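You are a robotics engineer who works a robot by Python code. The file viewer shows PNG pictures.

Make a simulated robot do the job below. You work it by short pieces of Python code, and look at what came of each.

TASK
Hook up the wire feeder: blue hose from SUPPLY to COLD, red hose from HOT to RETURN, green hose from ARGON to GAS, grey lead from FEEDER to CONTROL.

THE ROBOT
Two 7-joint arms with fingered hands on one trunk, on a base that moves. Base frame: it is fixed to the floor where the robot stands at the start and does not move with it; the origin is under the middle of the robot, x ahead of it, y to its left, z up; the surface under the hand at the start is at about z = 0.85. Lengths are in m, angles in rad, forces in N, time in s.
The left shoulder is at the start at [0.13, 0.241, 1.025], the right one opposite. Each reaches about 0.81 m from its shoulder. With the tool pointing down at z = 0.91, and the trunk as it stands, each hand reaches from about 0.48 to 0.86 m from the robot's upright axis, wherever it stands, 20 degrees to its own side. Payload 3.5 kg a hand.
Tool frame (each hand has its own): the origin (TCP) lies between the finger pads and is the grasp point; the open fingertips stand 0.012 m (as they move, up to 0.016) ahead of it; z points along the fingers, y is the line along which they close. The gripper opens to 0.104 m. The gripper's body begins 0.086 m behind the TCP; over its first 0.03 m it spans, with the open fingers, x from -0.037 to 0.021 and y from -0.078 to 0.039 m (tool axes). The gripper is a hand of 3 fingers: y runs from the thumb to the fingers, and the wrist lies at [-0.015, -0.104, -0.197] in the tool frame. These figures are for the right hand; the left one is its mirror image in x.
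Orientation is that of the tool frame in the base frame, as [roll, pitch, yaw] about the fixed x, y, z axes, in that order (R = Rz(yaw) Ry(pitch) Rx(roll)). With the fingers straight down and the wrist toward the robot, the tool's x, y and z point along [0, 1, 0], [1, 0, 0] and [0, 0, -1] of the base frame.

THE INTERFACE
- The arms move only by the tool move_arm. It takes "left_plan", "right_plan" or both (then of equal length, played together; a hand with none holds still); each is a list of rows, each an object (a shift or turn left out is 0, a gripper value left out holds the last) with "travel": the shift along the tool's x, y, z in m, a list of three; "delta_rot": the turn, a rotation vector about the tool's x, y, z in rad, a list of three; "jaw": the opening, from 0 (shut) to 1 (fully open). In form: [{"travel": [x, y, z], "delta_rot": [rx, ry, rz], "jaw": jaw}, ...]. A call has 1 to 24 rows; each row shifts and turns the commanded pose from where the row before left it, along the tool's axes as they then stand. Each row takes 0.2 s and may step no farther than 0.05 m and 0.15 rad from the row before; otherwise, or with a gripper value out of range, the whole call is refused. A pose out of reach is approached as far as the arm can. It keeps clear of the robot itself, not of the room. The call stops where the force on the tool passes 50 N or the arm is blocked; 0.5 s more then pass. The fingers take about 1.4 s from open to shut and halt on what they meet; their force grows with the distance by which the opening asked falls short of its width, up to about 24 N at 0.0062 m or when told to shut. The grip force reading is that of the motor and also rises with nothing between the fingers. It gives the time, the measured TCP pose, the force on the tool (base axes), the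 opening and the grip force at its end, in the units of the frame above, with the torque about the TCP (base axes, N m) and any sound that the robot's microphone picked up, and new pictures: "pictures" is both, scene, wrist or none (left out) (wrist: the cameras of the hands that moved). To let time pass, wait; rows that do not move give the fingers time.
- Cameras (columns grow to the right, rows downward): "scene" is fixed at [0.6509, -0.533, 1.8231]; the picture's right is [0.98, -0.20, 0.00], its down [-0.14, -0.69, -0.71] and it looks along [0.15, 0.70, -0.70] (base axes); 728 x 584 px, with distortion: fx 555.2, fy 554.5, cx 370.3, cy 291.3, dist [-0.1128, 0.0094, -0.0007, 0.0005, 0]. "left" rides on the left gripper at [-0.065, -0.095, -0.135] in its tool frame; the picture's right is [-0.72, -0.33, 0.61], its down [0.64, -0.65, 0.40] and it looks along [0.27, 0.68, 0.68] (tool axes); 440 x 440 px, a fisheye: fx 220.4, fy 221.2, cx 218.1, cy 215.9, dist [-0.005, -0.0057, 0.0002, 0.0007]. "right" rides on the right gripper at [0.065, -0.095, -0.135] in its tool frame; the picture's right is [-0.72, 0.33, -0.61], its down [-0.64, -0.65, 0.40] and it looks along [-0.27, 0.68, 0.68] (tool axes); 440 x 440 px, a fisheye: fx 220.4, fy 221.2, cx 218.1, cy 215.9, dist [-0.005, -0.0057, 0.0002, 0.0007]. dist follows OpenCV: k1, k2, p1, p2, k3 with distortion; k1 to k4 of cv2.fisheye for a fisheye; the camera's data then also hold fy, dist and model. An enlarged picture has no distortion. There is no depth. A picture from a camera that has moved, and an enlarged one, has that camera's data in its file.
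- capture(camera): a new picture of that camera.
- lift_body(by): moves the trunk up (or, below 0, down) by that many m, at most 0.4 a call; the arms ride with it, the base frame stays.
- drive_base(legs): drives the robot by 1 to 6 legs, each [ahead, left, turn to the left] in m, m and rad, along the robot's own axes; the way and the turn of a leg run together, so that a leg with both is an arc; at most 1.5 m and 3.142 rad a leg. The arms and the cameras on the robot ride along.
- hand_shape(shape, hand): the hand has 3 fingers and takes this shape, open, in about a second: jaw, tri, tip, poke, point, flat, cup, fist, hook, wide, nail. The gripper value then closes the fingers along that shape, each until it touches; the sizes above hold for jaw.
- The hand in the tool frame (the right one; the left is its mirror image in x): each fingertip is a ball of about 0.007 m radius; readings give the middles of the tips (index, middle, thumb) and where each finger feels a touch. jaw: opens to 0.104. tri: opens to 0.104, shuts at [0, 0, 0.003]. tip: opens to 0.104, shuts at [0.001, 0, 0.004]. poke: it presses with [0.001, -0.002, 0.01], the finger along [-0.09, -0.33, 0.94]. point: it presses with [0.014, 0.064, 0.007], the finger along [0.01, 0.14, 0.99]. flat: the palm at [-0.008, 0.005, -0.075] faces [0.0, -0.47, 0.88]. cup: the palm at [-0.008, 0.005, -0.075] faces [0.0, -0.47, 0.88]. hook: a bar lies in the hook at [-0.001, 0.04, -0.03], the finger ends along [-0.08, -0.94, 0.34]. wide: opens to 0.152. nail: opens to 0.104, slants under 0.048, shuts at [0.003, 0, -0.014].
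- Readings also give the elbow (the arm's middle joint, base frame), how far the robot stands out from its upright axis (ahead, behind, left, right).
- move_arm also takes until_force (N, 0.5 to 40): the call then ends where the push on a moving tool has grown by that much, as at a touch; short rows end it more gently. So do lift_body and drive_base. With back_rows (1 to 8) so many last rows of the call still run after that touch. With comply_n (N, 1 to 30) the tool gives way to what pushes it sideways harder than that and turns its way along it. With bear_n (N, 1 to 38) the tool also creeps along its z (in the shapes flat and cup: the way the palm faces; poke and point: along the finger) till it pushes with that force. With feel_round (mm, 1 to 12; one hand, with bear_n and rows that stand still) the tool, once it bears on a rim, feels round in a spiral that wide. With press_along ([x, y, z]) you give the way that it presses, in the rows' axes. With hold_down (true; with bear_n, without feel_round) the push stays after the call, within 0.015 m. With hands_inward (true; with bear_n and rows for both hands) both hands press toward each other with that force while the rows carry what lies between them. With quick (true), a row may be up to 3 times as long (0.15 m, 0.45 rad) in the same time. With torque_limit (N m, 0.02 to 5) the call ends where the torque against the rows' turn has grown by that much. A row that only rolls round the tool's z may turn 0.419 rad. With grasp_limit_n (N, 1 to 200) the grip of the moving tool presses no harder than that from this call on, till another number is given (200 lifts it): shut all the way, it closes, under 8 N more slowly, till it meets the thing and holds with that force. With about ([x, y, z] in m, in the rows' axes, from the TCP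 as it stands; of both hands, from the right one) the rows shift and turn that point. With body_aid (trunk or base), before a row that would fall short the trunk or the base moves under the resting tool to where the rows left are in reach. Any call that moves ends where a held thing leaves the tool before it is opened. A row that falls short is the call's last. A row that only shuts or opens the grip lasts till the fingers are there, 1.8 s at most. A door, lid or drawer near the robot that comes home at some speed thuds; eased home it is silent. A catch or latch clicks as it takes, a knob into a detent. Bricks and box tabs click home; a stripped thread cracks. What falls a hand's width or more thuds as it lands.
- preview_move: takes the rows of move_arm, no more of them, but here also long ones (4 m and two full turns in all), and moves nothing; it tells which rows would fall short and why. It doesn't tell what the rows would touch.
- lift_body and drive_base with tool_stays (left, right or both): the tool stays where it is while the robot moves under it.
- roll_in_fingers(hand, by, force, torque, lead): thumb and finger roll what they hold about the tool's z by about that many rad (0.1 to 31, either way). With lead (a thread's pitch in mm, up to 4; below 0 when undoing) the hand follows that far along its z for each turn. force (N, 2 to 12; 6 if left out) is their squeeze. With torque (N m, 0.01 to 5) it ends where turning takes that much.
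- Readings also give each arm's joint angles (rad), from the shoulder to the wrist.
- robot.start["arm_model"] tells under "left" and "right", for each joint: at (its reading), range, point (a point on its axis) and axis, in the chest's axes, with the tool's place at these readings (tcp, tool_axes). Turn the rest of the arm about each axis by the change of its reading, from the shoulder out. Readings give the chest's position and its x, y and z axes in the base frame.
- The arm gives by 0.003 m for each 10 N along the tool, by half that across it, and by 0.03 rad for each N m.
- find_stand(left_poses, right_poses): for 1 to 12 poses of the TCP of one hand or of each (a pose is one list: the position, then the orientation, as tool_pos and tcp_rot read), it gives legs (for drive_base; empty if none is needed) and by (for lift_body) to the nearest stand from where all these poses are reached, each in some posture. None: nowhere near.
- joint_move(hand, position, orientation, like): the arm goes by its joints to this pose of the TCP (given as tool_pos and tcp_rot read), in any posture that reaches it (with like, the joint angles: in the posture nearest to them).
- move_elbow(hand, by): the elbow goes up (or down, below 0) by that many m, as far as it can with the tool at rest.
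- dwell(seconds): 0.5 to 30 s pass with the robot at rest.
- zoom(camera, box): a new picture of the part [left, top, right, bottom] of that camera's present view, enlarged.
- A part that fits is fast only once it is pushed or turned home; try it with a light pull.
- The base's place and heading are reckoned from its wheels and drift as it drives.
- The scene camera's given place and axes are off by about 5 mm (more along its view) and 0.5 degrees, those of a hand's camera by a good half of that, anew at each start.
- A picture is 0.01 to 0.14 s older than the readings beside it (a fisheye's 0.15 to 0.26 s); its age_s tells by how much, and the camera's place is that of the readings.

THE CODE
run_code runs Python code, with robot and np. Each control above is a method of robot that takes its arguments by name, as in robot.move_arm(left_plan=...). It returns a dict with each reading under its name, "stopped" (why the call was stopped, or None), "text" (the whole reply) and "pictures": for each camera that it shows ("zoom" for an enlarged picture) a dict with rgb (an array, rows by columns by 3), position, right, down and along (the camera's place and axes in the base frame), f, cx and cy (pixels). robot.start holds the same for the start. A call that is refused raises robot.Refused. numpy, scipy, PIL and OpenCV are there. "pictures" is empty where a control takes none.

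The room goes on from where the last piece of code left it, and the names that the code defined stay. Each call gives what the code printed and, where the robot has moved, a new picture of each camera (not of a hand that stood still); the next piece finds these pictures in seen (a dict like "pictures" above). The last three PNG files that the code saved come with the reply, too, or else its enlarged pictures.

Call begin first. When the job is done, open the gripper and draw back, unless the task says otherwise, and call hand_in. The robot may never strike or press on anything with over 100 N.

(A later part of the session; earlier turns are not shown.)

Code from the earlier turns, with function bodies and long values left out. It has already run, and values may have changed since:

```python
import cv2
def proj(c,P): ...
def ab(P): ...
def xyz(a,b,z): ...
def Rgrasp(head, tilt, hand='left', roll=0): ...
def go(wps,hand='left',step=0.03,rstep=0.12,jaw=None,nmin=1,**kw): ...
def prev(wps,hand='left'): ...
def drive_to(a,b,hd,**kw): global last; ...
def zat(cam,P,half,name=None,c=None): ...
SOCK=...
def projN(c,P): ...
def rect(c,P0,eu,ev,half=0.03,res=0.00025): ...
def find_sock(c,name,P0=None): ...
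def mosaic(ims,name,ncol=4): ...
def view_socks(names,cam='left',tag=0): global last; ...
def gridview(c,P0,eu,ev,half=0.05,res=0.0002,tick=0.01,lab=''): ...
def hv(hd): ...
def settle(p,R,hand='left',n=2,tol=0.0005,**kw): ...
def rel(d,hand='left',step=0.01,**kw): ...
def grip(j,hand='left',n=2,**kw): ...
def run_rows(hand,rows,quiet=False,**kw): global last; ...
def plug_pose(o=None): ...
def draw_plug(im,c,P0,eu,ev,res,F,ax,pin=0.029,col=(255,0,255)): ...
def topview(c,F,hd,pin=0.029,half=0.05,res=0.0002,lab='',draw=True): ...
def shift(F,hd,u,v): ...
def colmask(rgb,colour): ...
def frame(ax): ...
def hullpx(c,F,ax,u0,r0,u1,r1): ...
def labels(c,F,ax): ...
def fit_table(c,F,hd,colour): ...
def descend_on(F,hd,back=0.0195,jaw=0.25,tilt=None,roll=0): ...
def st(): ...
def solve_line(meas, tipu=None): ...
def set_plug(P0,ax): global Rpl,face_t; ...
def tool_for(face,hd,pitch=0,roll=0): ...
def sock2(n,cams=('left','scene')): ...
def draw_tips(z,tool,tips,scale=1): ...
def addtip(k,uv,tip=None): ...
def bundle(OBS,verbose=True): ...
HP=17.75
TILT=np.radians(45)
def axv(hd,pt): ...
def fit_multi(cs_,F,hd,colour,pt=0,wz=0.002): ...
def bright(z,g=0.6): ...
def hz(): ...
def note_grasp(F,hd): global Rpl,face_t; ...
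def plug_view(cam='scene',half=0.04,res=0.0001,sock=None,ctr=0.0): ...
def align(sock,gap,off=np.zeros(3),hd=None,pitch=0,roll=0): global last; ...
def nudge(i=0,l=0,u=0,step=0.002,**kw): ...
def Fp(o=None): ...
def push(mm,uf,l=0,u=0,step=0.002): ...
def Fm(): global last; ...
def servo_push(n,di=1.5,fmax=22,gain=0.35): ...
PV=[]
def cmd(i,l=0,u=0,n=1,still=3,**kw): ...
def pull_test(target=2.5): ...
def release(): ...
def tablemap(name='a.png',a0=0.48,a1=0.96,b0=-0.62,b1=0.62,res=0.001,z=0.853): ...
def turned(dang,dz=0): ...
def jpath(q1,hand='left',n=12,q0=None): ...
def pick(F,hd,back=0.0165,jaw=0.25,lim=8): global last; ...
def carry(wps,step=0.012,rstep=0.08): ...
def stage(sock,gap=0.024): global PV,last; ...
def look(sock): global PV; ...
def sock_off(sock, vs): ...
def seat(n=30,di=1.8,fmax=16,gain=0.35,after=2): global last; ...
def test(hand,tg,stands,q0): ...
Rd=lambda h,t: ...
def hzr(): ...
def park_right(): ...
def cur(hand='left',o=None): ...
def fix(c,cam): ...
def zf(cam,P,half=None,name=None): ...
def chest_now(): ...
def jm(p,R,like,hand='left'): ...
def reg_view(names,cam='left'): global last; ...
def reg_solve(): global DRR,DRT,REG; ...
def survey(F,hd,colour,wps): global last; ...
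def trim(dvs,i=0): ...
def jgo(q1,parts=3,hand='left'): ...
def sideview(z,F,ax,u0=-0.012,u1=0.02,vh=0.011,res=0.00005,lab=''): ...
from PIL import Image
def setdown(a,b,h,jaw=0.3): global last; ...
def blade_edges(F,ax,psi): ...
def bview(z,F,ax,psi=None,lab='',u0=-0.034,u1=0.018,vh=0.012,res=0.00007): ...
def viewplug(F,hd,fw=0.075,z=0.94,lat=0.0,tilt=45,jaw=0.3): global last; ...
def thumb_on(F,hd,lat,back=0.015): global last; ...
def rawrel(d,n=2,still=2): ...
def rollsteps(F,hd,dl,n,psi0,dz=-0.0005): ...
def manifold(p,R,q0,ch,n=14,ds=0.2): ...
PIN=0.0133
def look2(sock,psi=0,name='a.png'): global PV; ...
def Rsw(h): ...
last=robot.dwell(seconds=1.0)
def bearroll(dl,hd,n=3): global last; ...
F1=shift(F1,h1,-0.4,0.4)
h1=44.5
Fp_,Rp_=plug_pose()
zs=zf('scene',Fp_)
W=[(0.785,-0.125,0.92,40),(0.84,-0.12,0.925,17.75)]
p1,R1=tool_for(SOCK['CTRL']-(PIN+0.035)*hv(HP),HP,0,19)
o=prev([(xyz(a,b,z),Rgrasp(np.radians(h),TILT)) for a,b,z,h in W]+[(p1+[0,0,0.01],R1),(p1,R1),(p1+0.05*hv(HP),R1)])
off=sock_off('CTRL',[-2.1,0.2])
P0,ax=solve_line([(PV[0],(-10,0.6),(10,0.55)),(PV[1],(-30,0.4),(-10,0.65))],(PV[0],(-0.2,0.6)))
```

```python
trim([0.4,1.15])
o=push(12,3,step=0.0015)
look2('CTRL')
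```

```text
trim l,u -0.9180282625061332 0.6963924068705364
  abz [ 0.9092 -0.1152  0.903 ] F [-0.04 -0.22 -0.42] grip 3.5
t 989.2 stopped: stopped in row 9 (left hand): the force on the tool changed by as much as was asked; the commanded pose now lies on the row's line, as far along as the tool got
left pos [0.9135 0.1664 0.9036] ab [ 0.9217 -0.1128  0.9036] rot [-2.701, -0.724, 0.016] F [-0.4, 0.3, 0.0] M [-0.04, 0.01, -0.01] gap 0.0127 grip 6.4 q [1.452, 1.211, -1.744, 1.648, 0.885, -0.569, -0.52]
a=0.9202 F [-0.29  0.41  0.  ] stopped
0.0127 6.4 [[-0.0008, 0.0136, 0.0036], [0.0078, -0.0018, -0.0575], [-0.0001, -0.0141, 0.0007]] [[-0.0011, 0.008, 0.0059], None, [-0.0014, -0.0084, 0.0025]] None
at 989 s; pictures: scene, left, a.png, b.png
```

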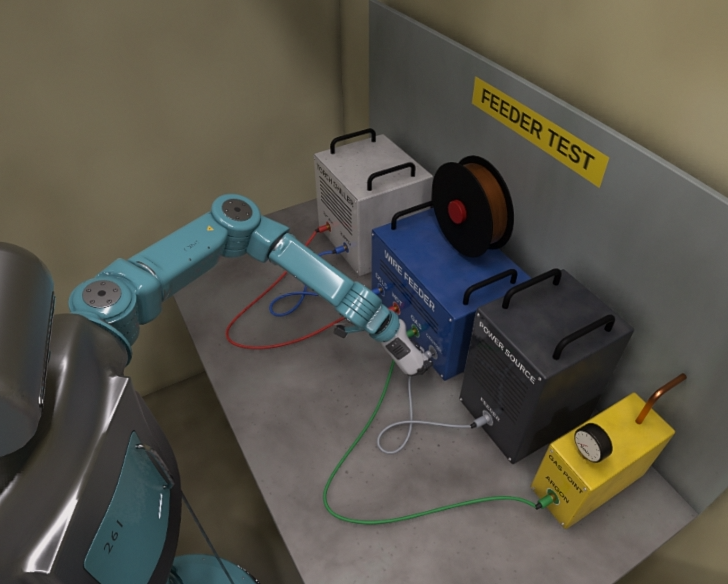

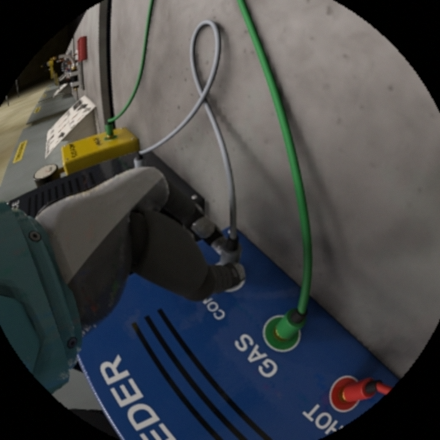

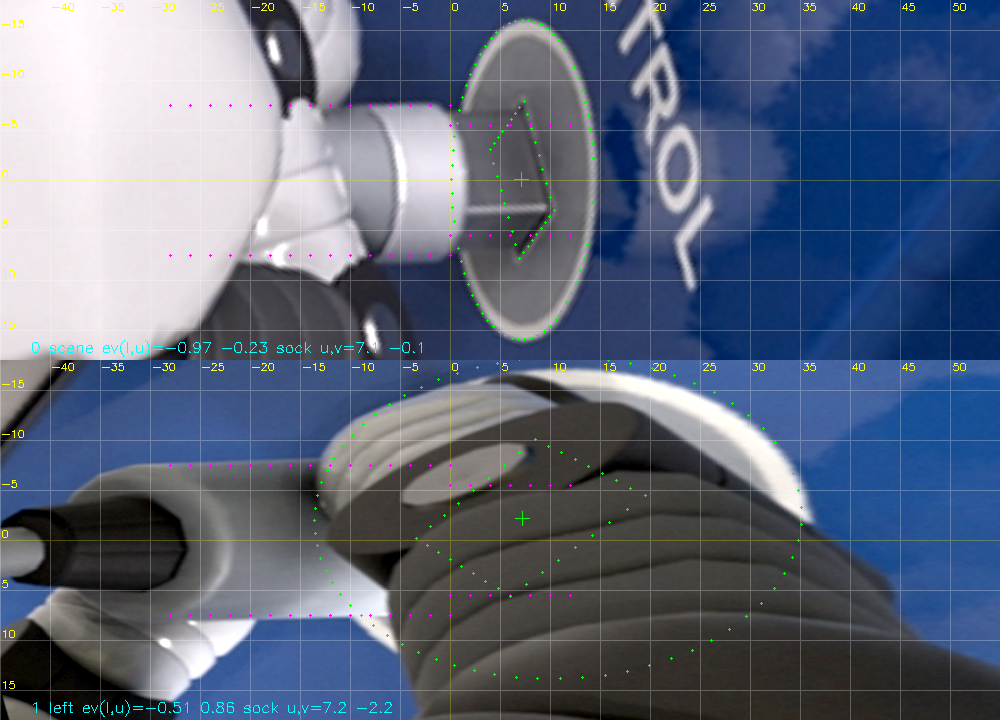

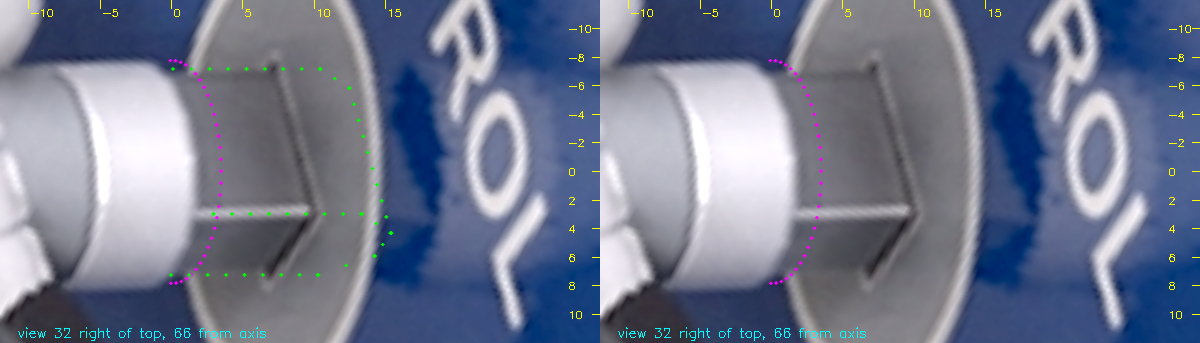

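```python
cmd(1.5);cmd(1.5)
grip(0.0,grasp_limit_n=20,quiet=True);st()
ok=seat(n=20,di=1.3,fmax=19,after=0);print('snap',ok);st()
look2('CTRL')
```

```text
abz [ 0.9201 -0.1156  0.9039] F [-2.81 -0.29 -0.34] grip 8.1
  abz [ 0.9207 -0.1163  0.9022] F [-4.34 -0.01  0.2 ] grip 8.0
[[-0.0047, 0.0124, 0.0042], [0.0072, -0.0021, -0.0587], [0.0003, -0.0119, 0.0021]] {'left_touch': [[-0.0033, 0.0077, 0.0042], None, [-0.0014, -0.0079, 0.0027]]}
0.0114 20.1 [[-0.0047, 0.0124, 0.0042], [0.0072, -0.0021, -0.0587], [0.0003, -0.0119, 0.0021]] [[-0.0033, 0.0077, 0.0042], None, [-0.0014, -0.0079, 0.0027]] [-3.55, -0.57, 0.42]
  cmd 1.3 0.4 0.2 abz [ 0.9211 -0.1148  0.9045] F [-4.79 -0.1   0.05] grip 19.9
  cmd 1.3 -0.0 0.2 abz [ 0.9245 -0.1134  0.9041] F [-3.58 -0.05 -0.04] grip 20.2
  cmd 1.3 -0.0 0.1 abz [ 0.9259 -0.1141  0.9031] F [-4.11 -0.5   0.17] grip 20.1
  cmd 1.3 -0.2 0.2 abz [ 0.9253 -0.1157  0.9046] F [-6.37 -1.1  -0.45] grip 19.6
  cmd 1.3 -0.4 -0.0 abz [ 0.9259 -0.1155  0.905 ] F [-7.59 -0.68  0.01] grip 20.3
  cmd 1.3 -0.2 0.1 abz [ 0.9269 -0.1155  0.9051] F [-9.63  0.69  1.19] grip 19.9
  cmd 1.3 0.2 0.6 abz [ 0.927  -0.1165  0.9042] F [-12.4    0.56   0.69] grip 20.0
  cmd 1.3 0.2 0.4 abz [ 0.9271 -0.1163  0.9046] F [-12.7    0.13   0.07] grip 19.7
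  cmd 1.3 0.0 0.2 abz [ 0.9276 -0.1157  0.9045] F [-15.27   0.1    0.99] grip 20.1
  cmd 1.3 0.0 0.5 abz [ 0.9275 -0.1166  0.9054] F [-16.94   0.33   0.44] grip 20.4
  cmd 1.3 0.1 0.3 abz [ 0.93   -0.1175  0.9053] F [-18.04  -0.24   0.23] grip 19.8
>> ['heard: snap']
  cmd 1.3 -0.1 0.2 abz [ 0.9337 -0.1146  0.9066] F [-13.93   0.85   0.82] grip 19.8
  cmd 1.2 0.3 0.4 abz [ 0.934  -0.1145  0.9068] F [-12.87   0.01   0.09] grip 19.9
  cmd 1.2 0.0 0.2 abz [ 0.9342 -0.1147  0.907 ] F [-13.57  -0.1   -0.64] grip 19.6
  cmd 1.2 -0.0 -0.1 abz [ 0.9345 -0.1162  0.9068] F [-15.83   0.17   0.6 ] grip 19.8
snap True
0.0118 19.8 [[-0.0033, 0.0112, 0.0039], [0.0072, -0.0021, -0.0587], [-0.0062, -0.012, 0.002]] [[-0.004, 0.0084, 0.0039], None, [-0.006, -0.0077, 0.0029]] [-15.13, -4.66, 0.6]
at 1006 s; pictures: scene, left, a.png, b.png
```

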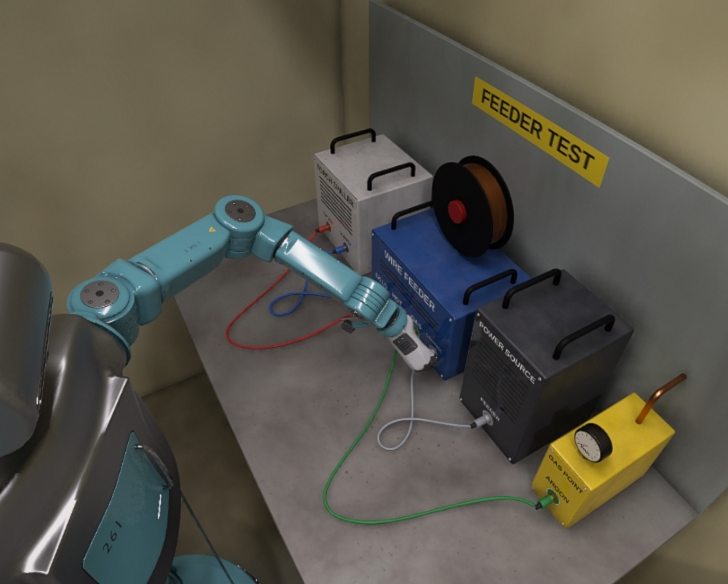

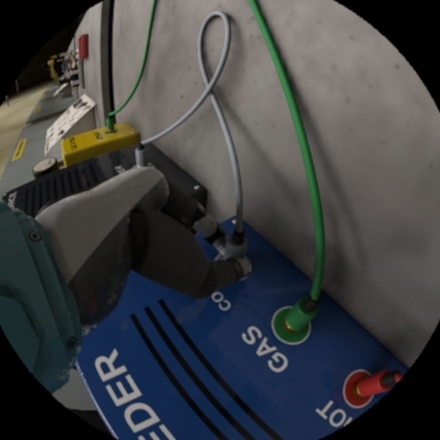

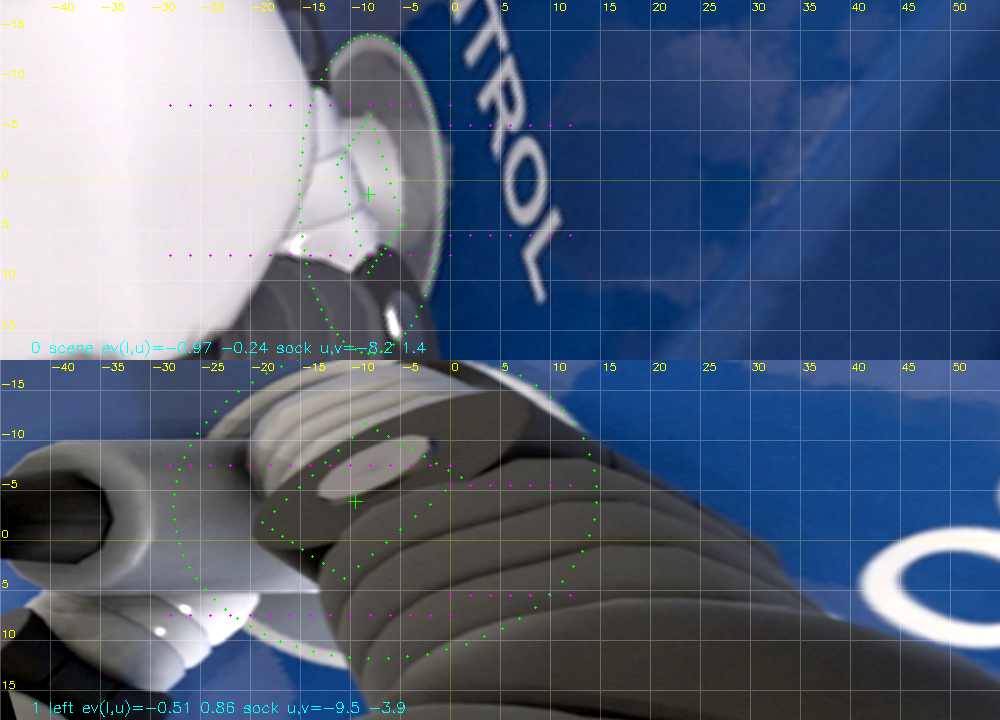

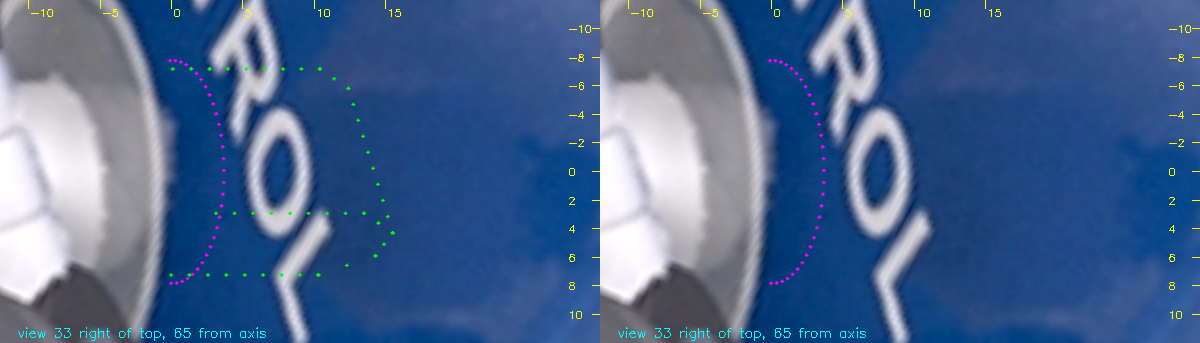

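```python
pull_test();release()
w=[(xyz(0.84,-0.11,0.99),Rgrasp(np.radians(HP),TILT))]
go(w,quiet=True);last=robot.dwell(seconds=0.5)
zl=zf('left',SOCK['CTRL']-0.015*hv(HP),45);Image.fromarray(zl['rgb']).resize((700,700)).save('b.png');print(last['left_joint angles'])
```

```text
abz [ 0.9348 -0.1161  0.9075] F [-9.37 -0.18  0.73] grip 19.7
  abz [ 0.9321 -0.1154  0.9066] F [-2.54 -1.67 -1.87] grip 20.3
  abz [ 0.9326 -0.1161  0.9059] F [ 0.37 -0.84 -1.25] grip 19.9
  abz [ 0.9326 -0.1163  0.9056] F [-0.67 -0.45 -1.48] grip 19.8
  abz [ 0.9322 -0.1164  0.9056] F [ 2.64  0.46 -1.63] grip 20.6
  abz [ 0.9324 -0.1164  0.9057] F [ 0.79 -0.03 -2.26] grip 19.4
t 1014.8 stopped: None
left pos [0.9251 0.1699 0.9056] ab [ 0.9338 -0.1129  0.9056] rot [-2.701, -0.72, 0.013] F [0.3, 0.6, 0.4] M [0.0, 0.03, -0.01] gap 0.0304 grip 0.1 q [1.463, 1.19, -1.738, 1.592, 0.96, -0.557, -0.597]
[[-0.0007, 0.0234, 0.0042], [0.0094, -0.0034, -0.0476], [-0.0006, -0.0234, 0.004]] {}
  abz [ 0.9276 -0.1171  0.9074] F [0.47 0.16 0.1 ] grip 0.0
  abz [ 0.9162 -0.1149  0.9504] F [-0.74 -1.34 -1.1 ] grip 0.0
[1.461, 1.58, -1.642, 2.096, 0.822, -0.433, -0.309]
at 1018 s; pictures: scene, left, b.png
```

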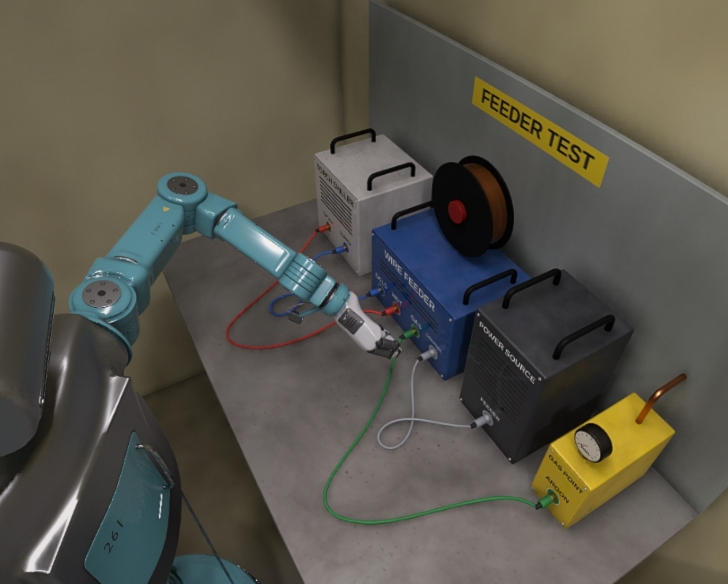

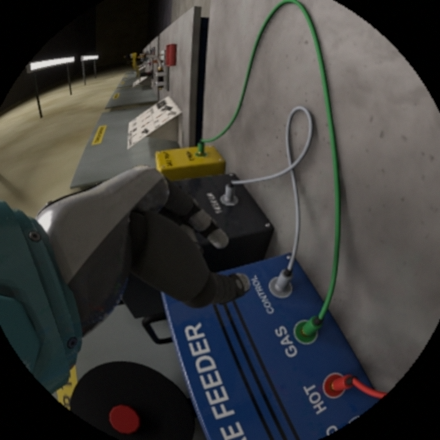

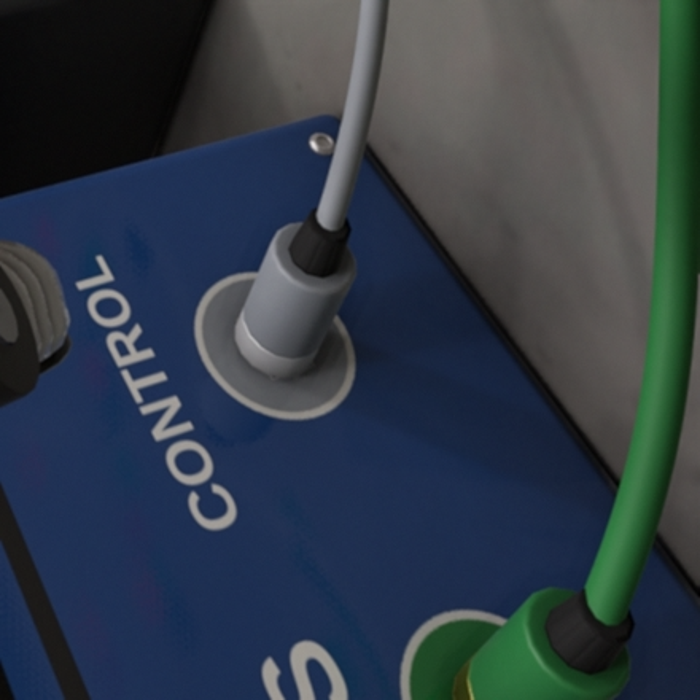

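```python
w=[(xyz(0.78,0.02,1.10),Rgrasp(np.radians(10),np.radians(35)))]
if 'fall short' not in prev(w)['text']: go(w,jaw=0.9,quiet=True)
last=robot.move_arm(left_plan=[{'jaw':1.0}]*2,right_plan=[{'jaw':1.0}]*2)
last=drive_to(0.02,-0.15,np.degrees(last['robot x, y, heading'][2]))
last=robot.dwell(seconds=3)
ims=[]
for n in SOCK:
    z=zf('scene',SOCK[n]-0.01*hv(HP),30);im=cv2.resize(z['rgb'],(480,385));im=np.ascontiguousarray(np.clip(255*(im/255.)**0.8,0,255).astype(np.uint8))
    u,v=proj(z,SOCK[n]);cv2.putText(im,n,(5,20),0,0.7,(0,255,255),2);ims.append(im)
mosaic(ims,'a.png',4)
c=robot.capture(camera='scene')['pictures']['scene'];Image.fromarray(c['rgb']).resize((1456,1168)).save('s.png')
```

```text
PREVIEW every row is in reach
left fingertips at the last pose, as now bent (base frame): [[0.745, 0.232, 1.097], [0.719, 0.253, 1.144], [0.736, 0.276, 1.098]]
t 1027.6 stopped: None
left pos [0.5477 0.2374 1.101 ] ab [0.5935 0.0638 1.101 ] rot [-3.139, -0.609, 0.177] F [-0.4, 0.1, 0.5] M [0.02, -0.02, -0.02] gap 0.0993 grip 0.1 q [1.646, 1.995, -1.363, 2.046, 2.059, -0.942, -1.388]
[0.0625, -0.1363, -0.258] [ 0.0191 -0.1487 -0.258 ] [0.412, 0.24, 0.6, 0.573]
at 1034 s; pictures: scene, right, left, a.png, s.png
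```

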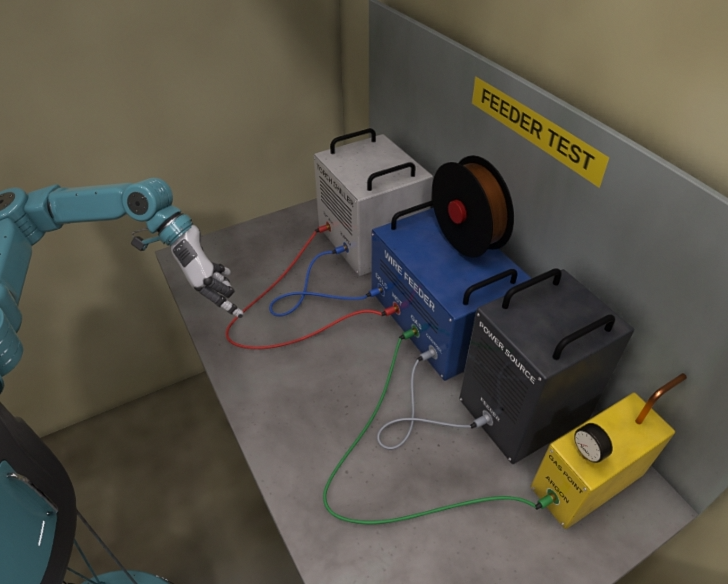

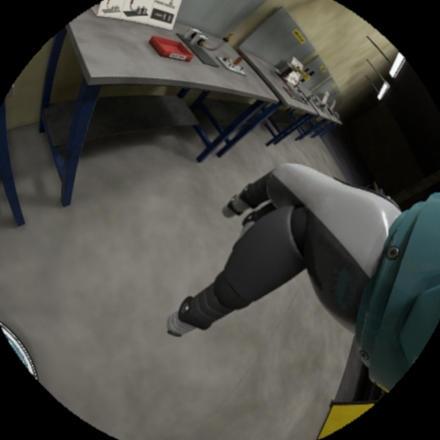

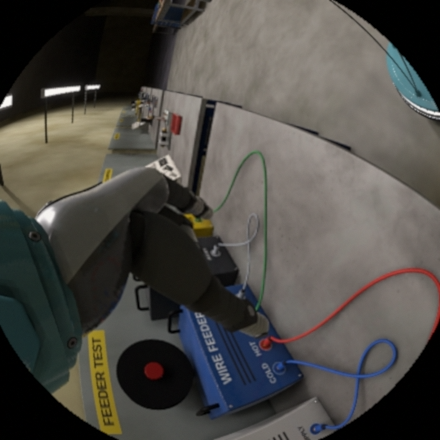

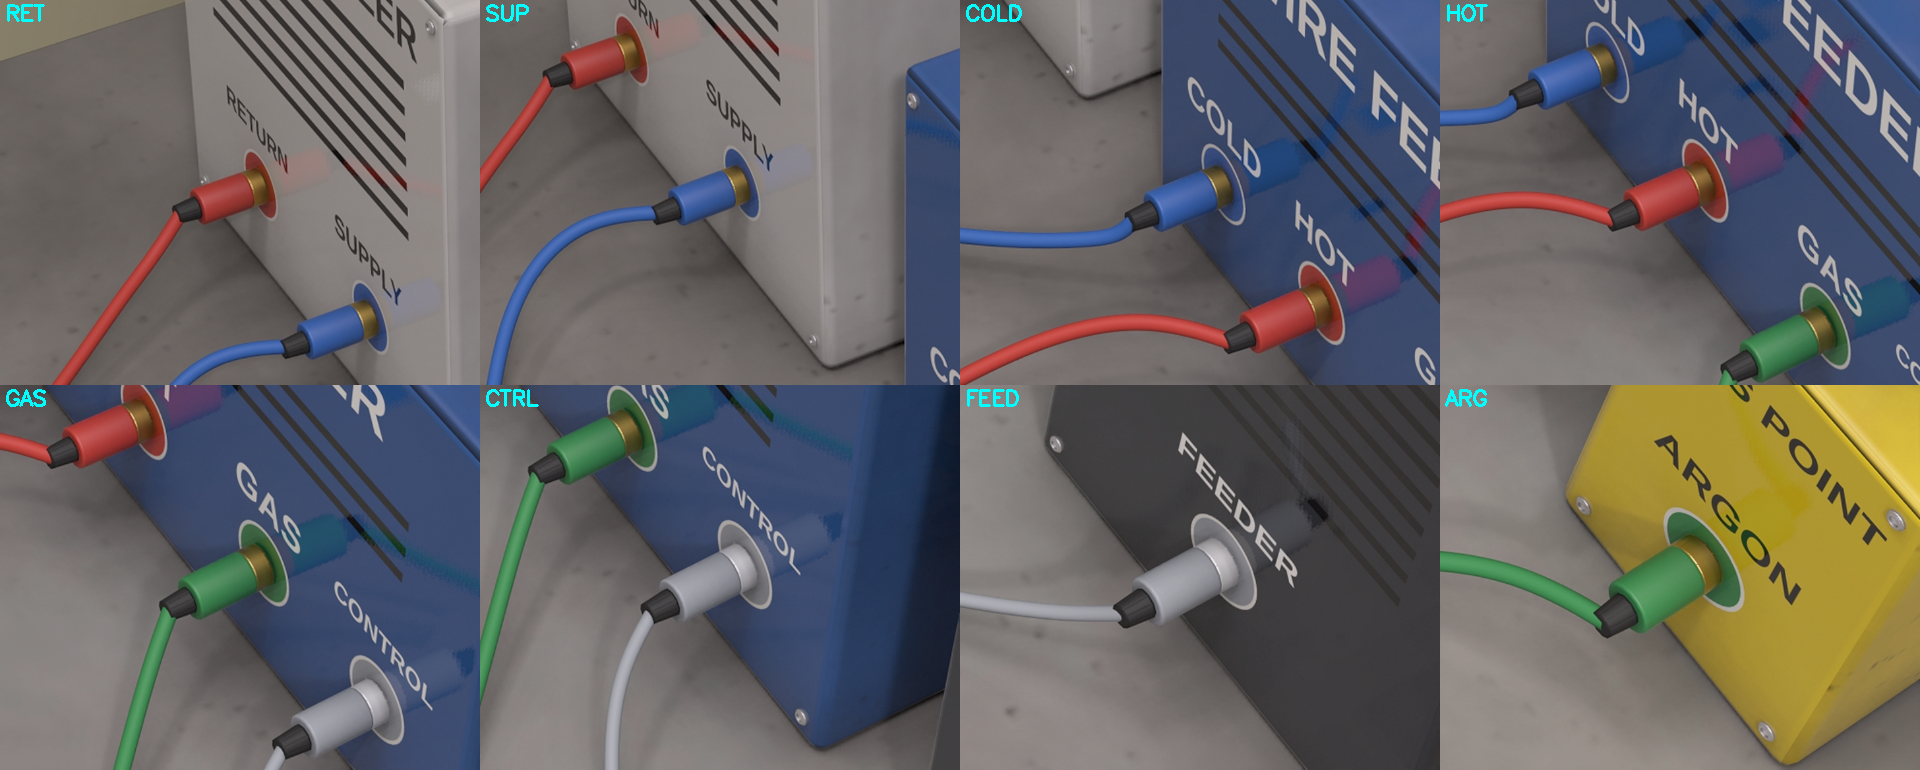

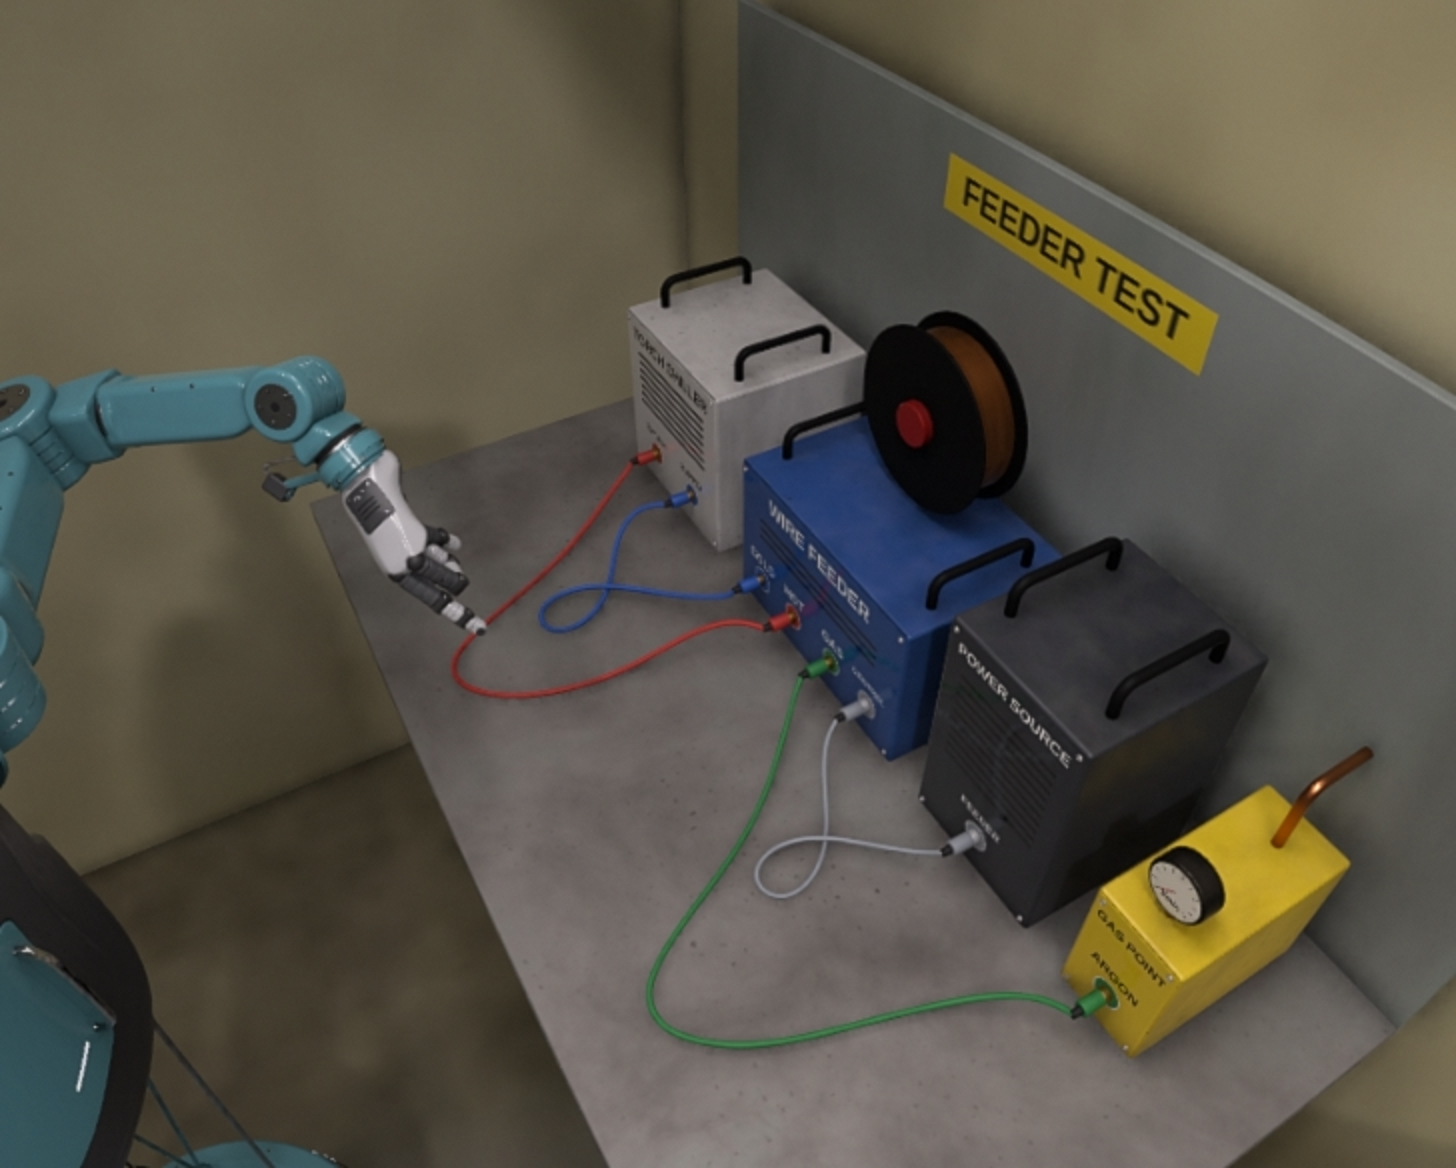

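Request:
hand_in()

```text
Handed in.
```

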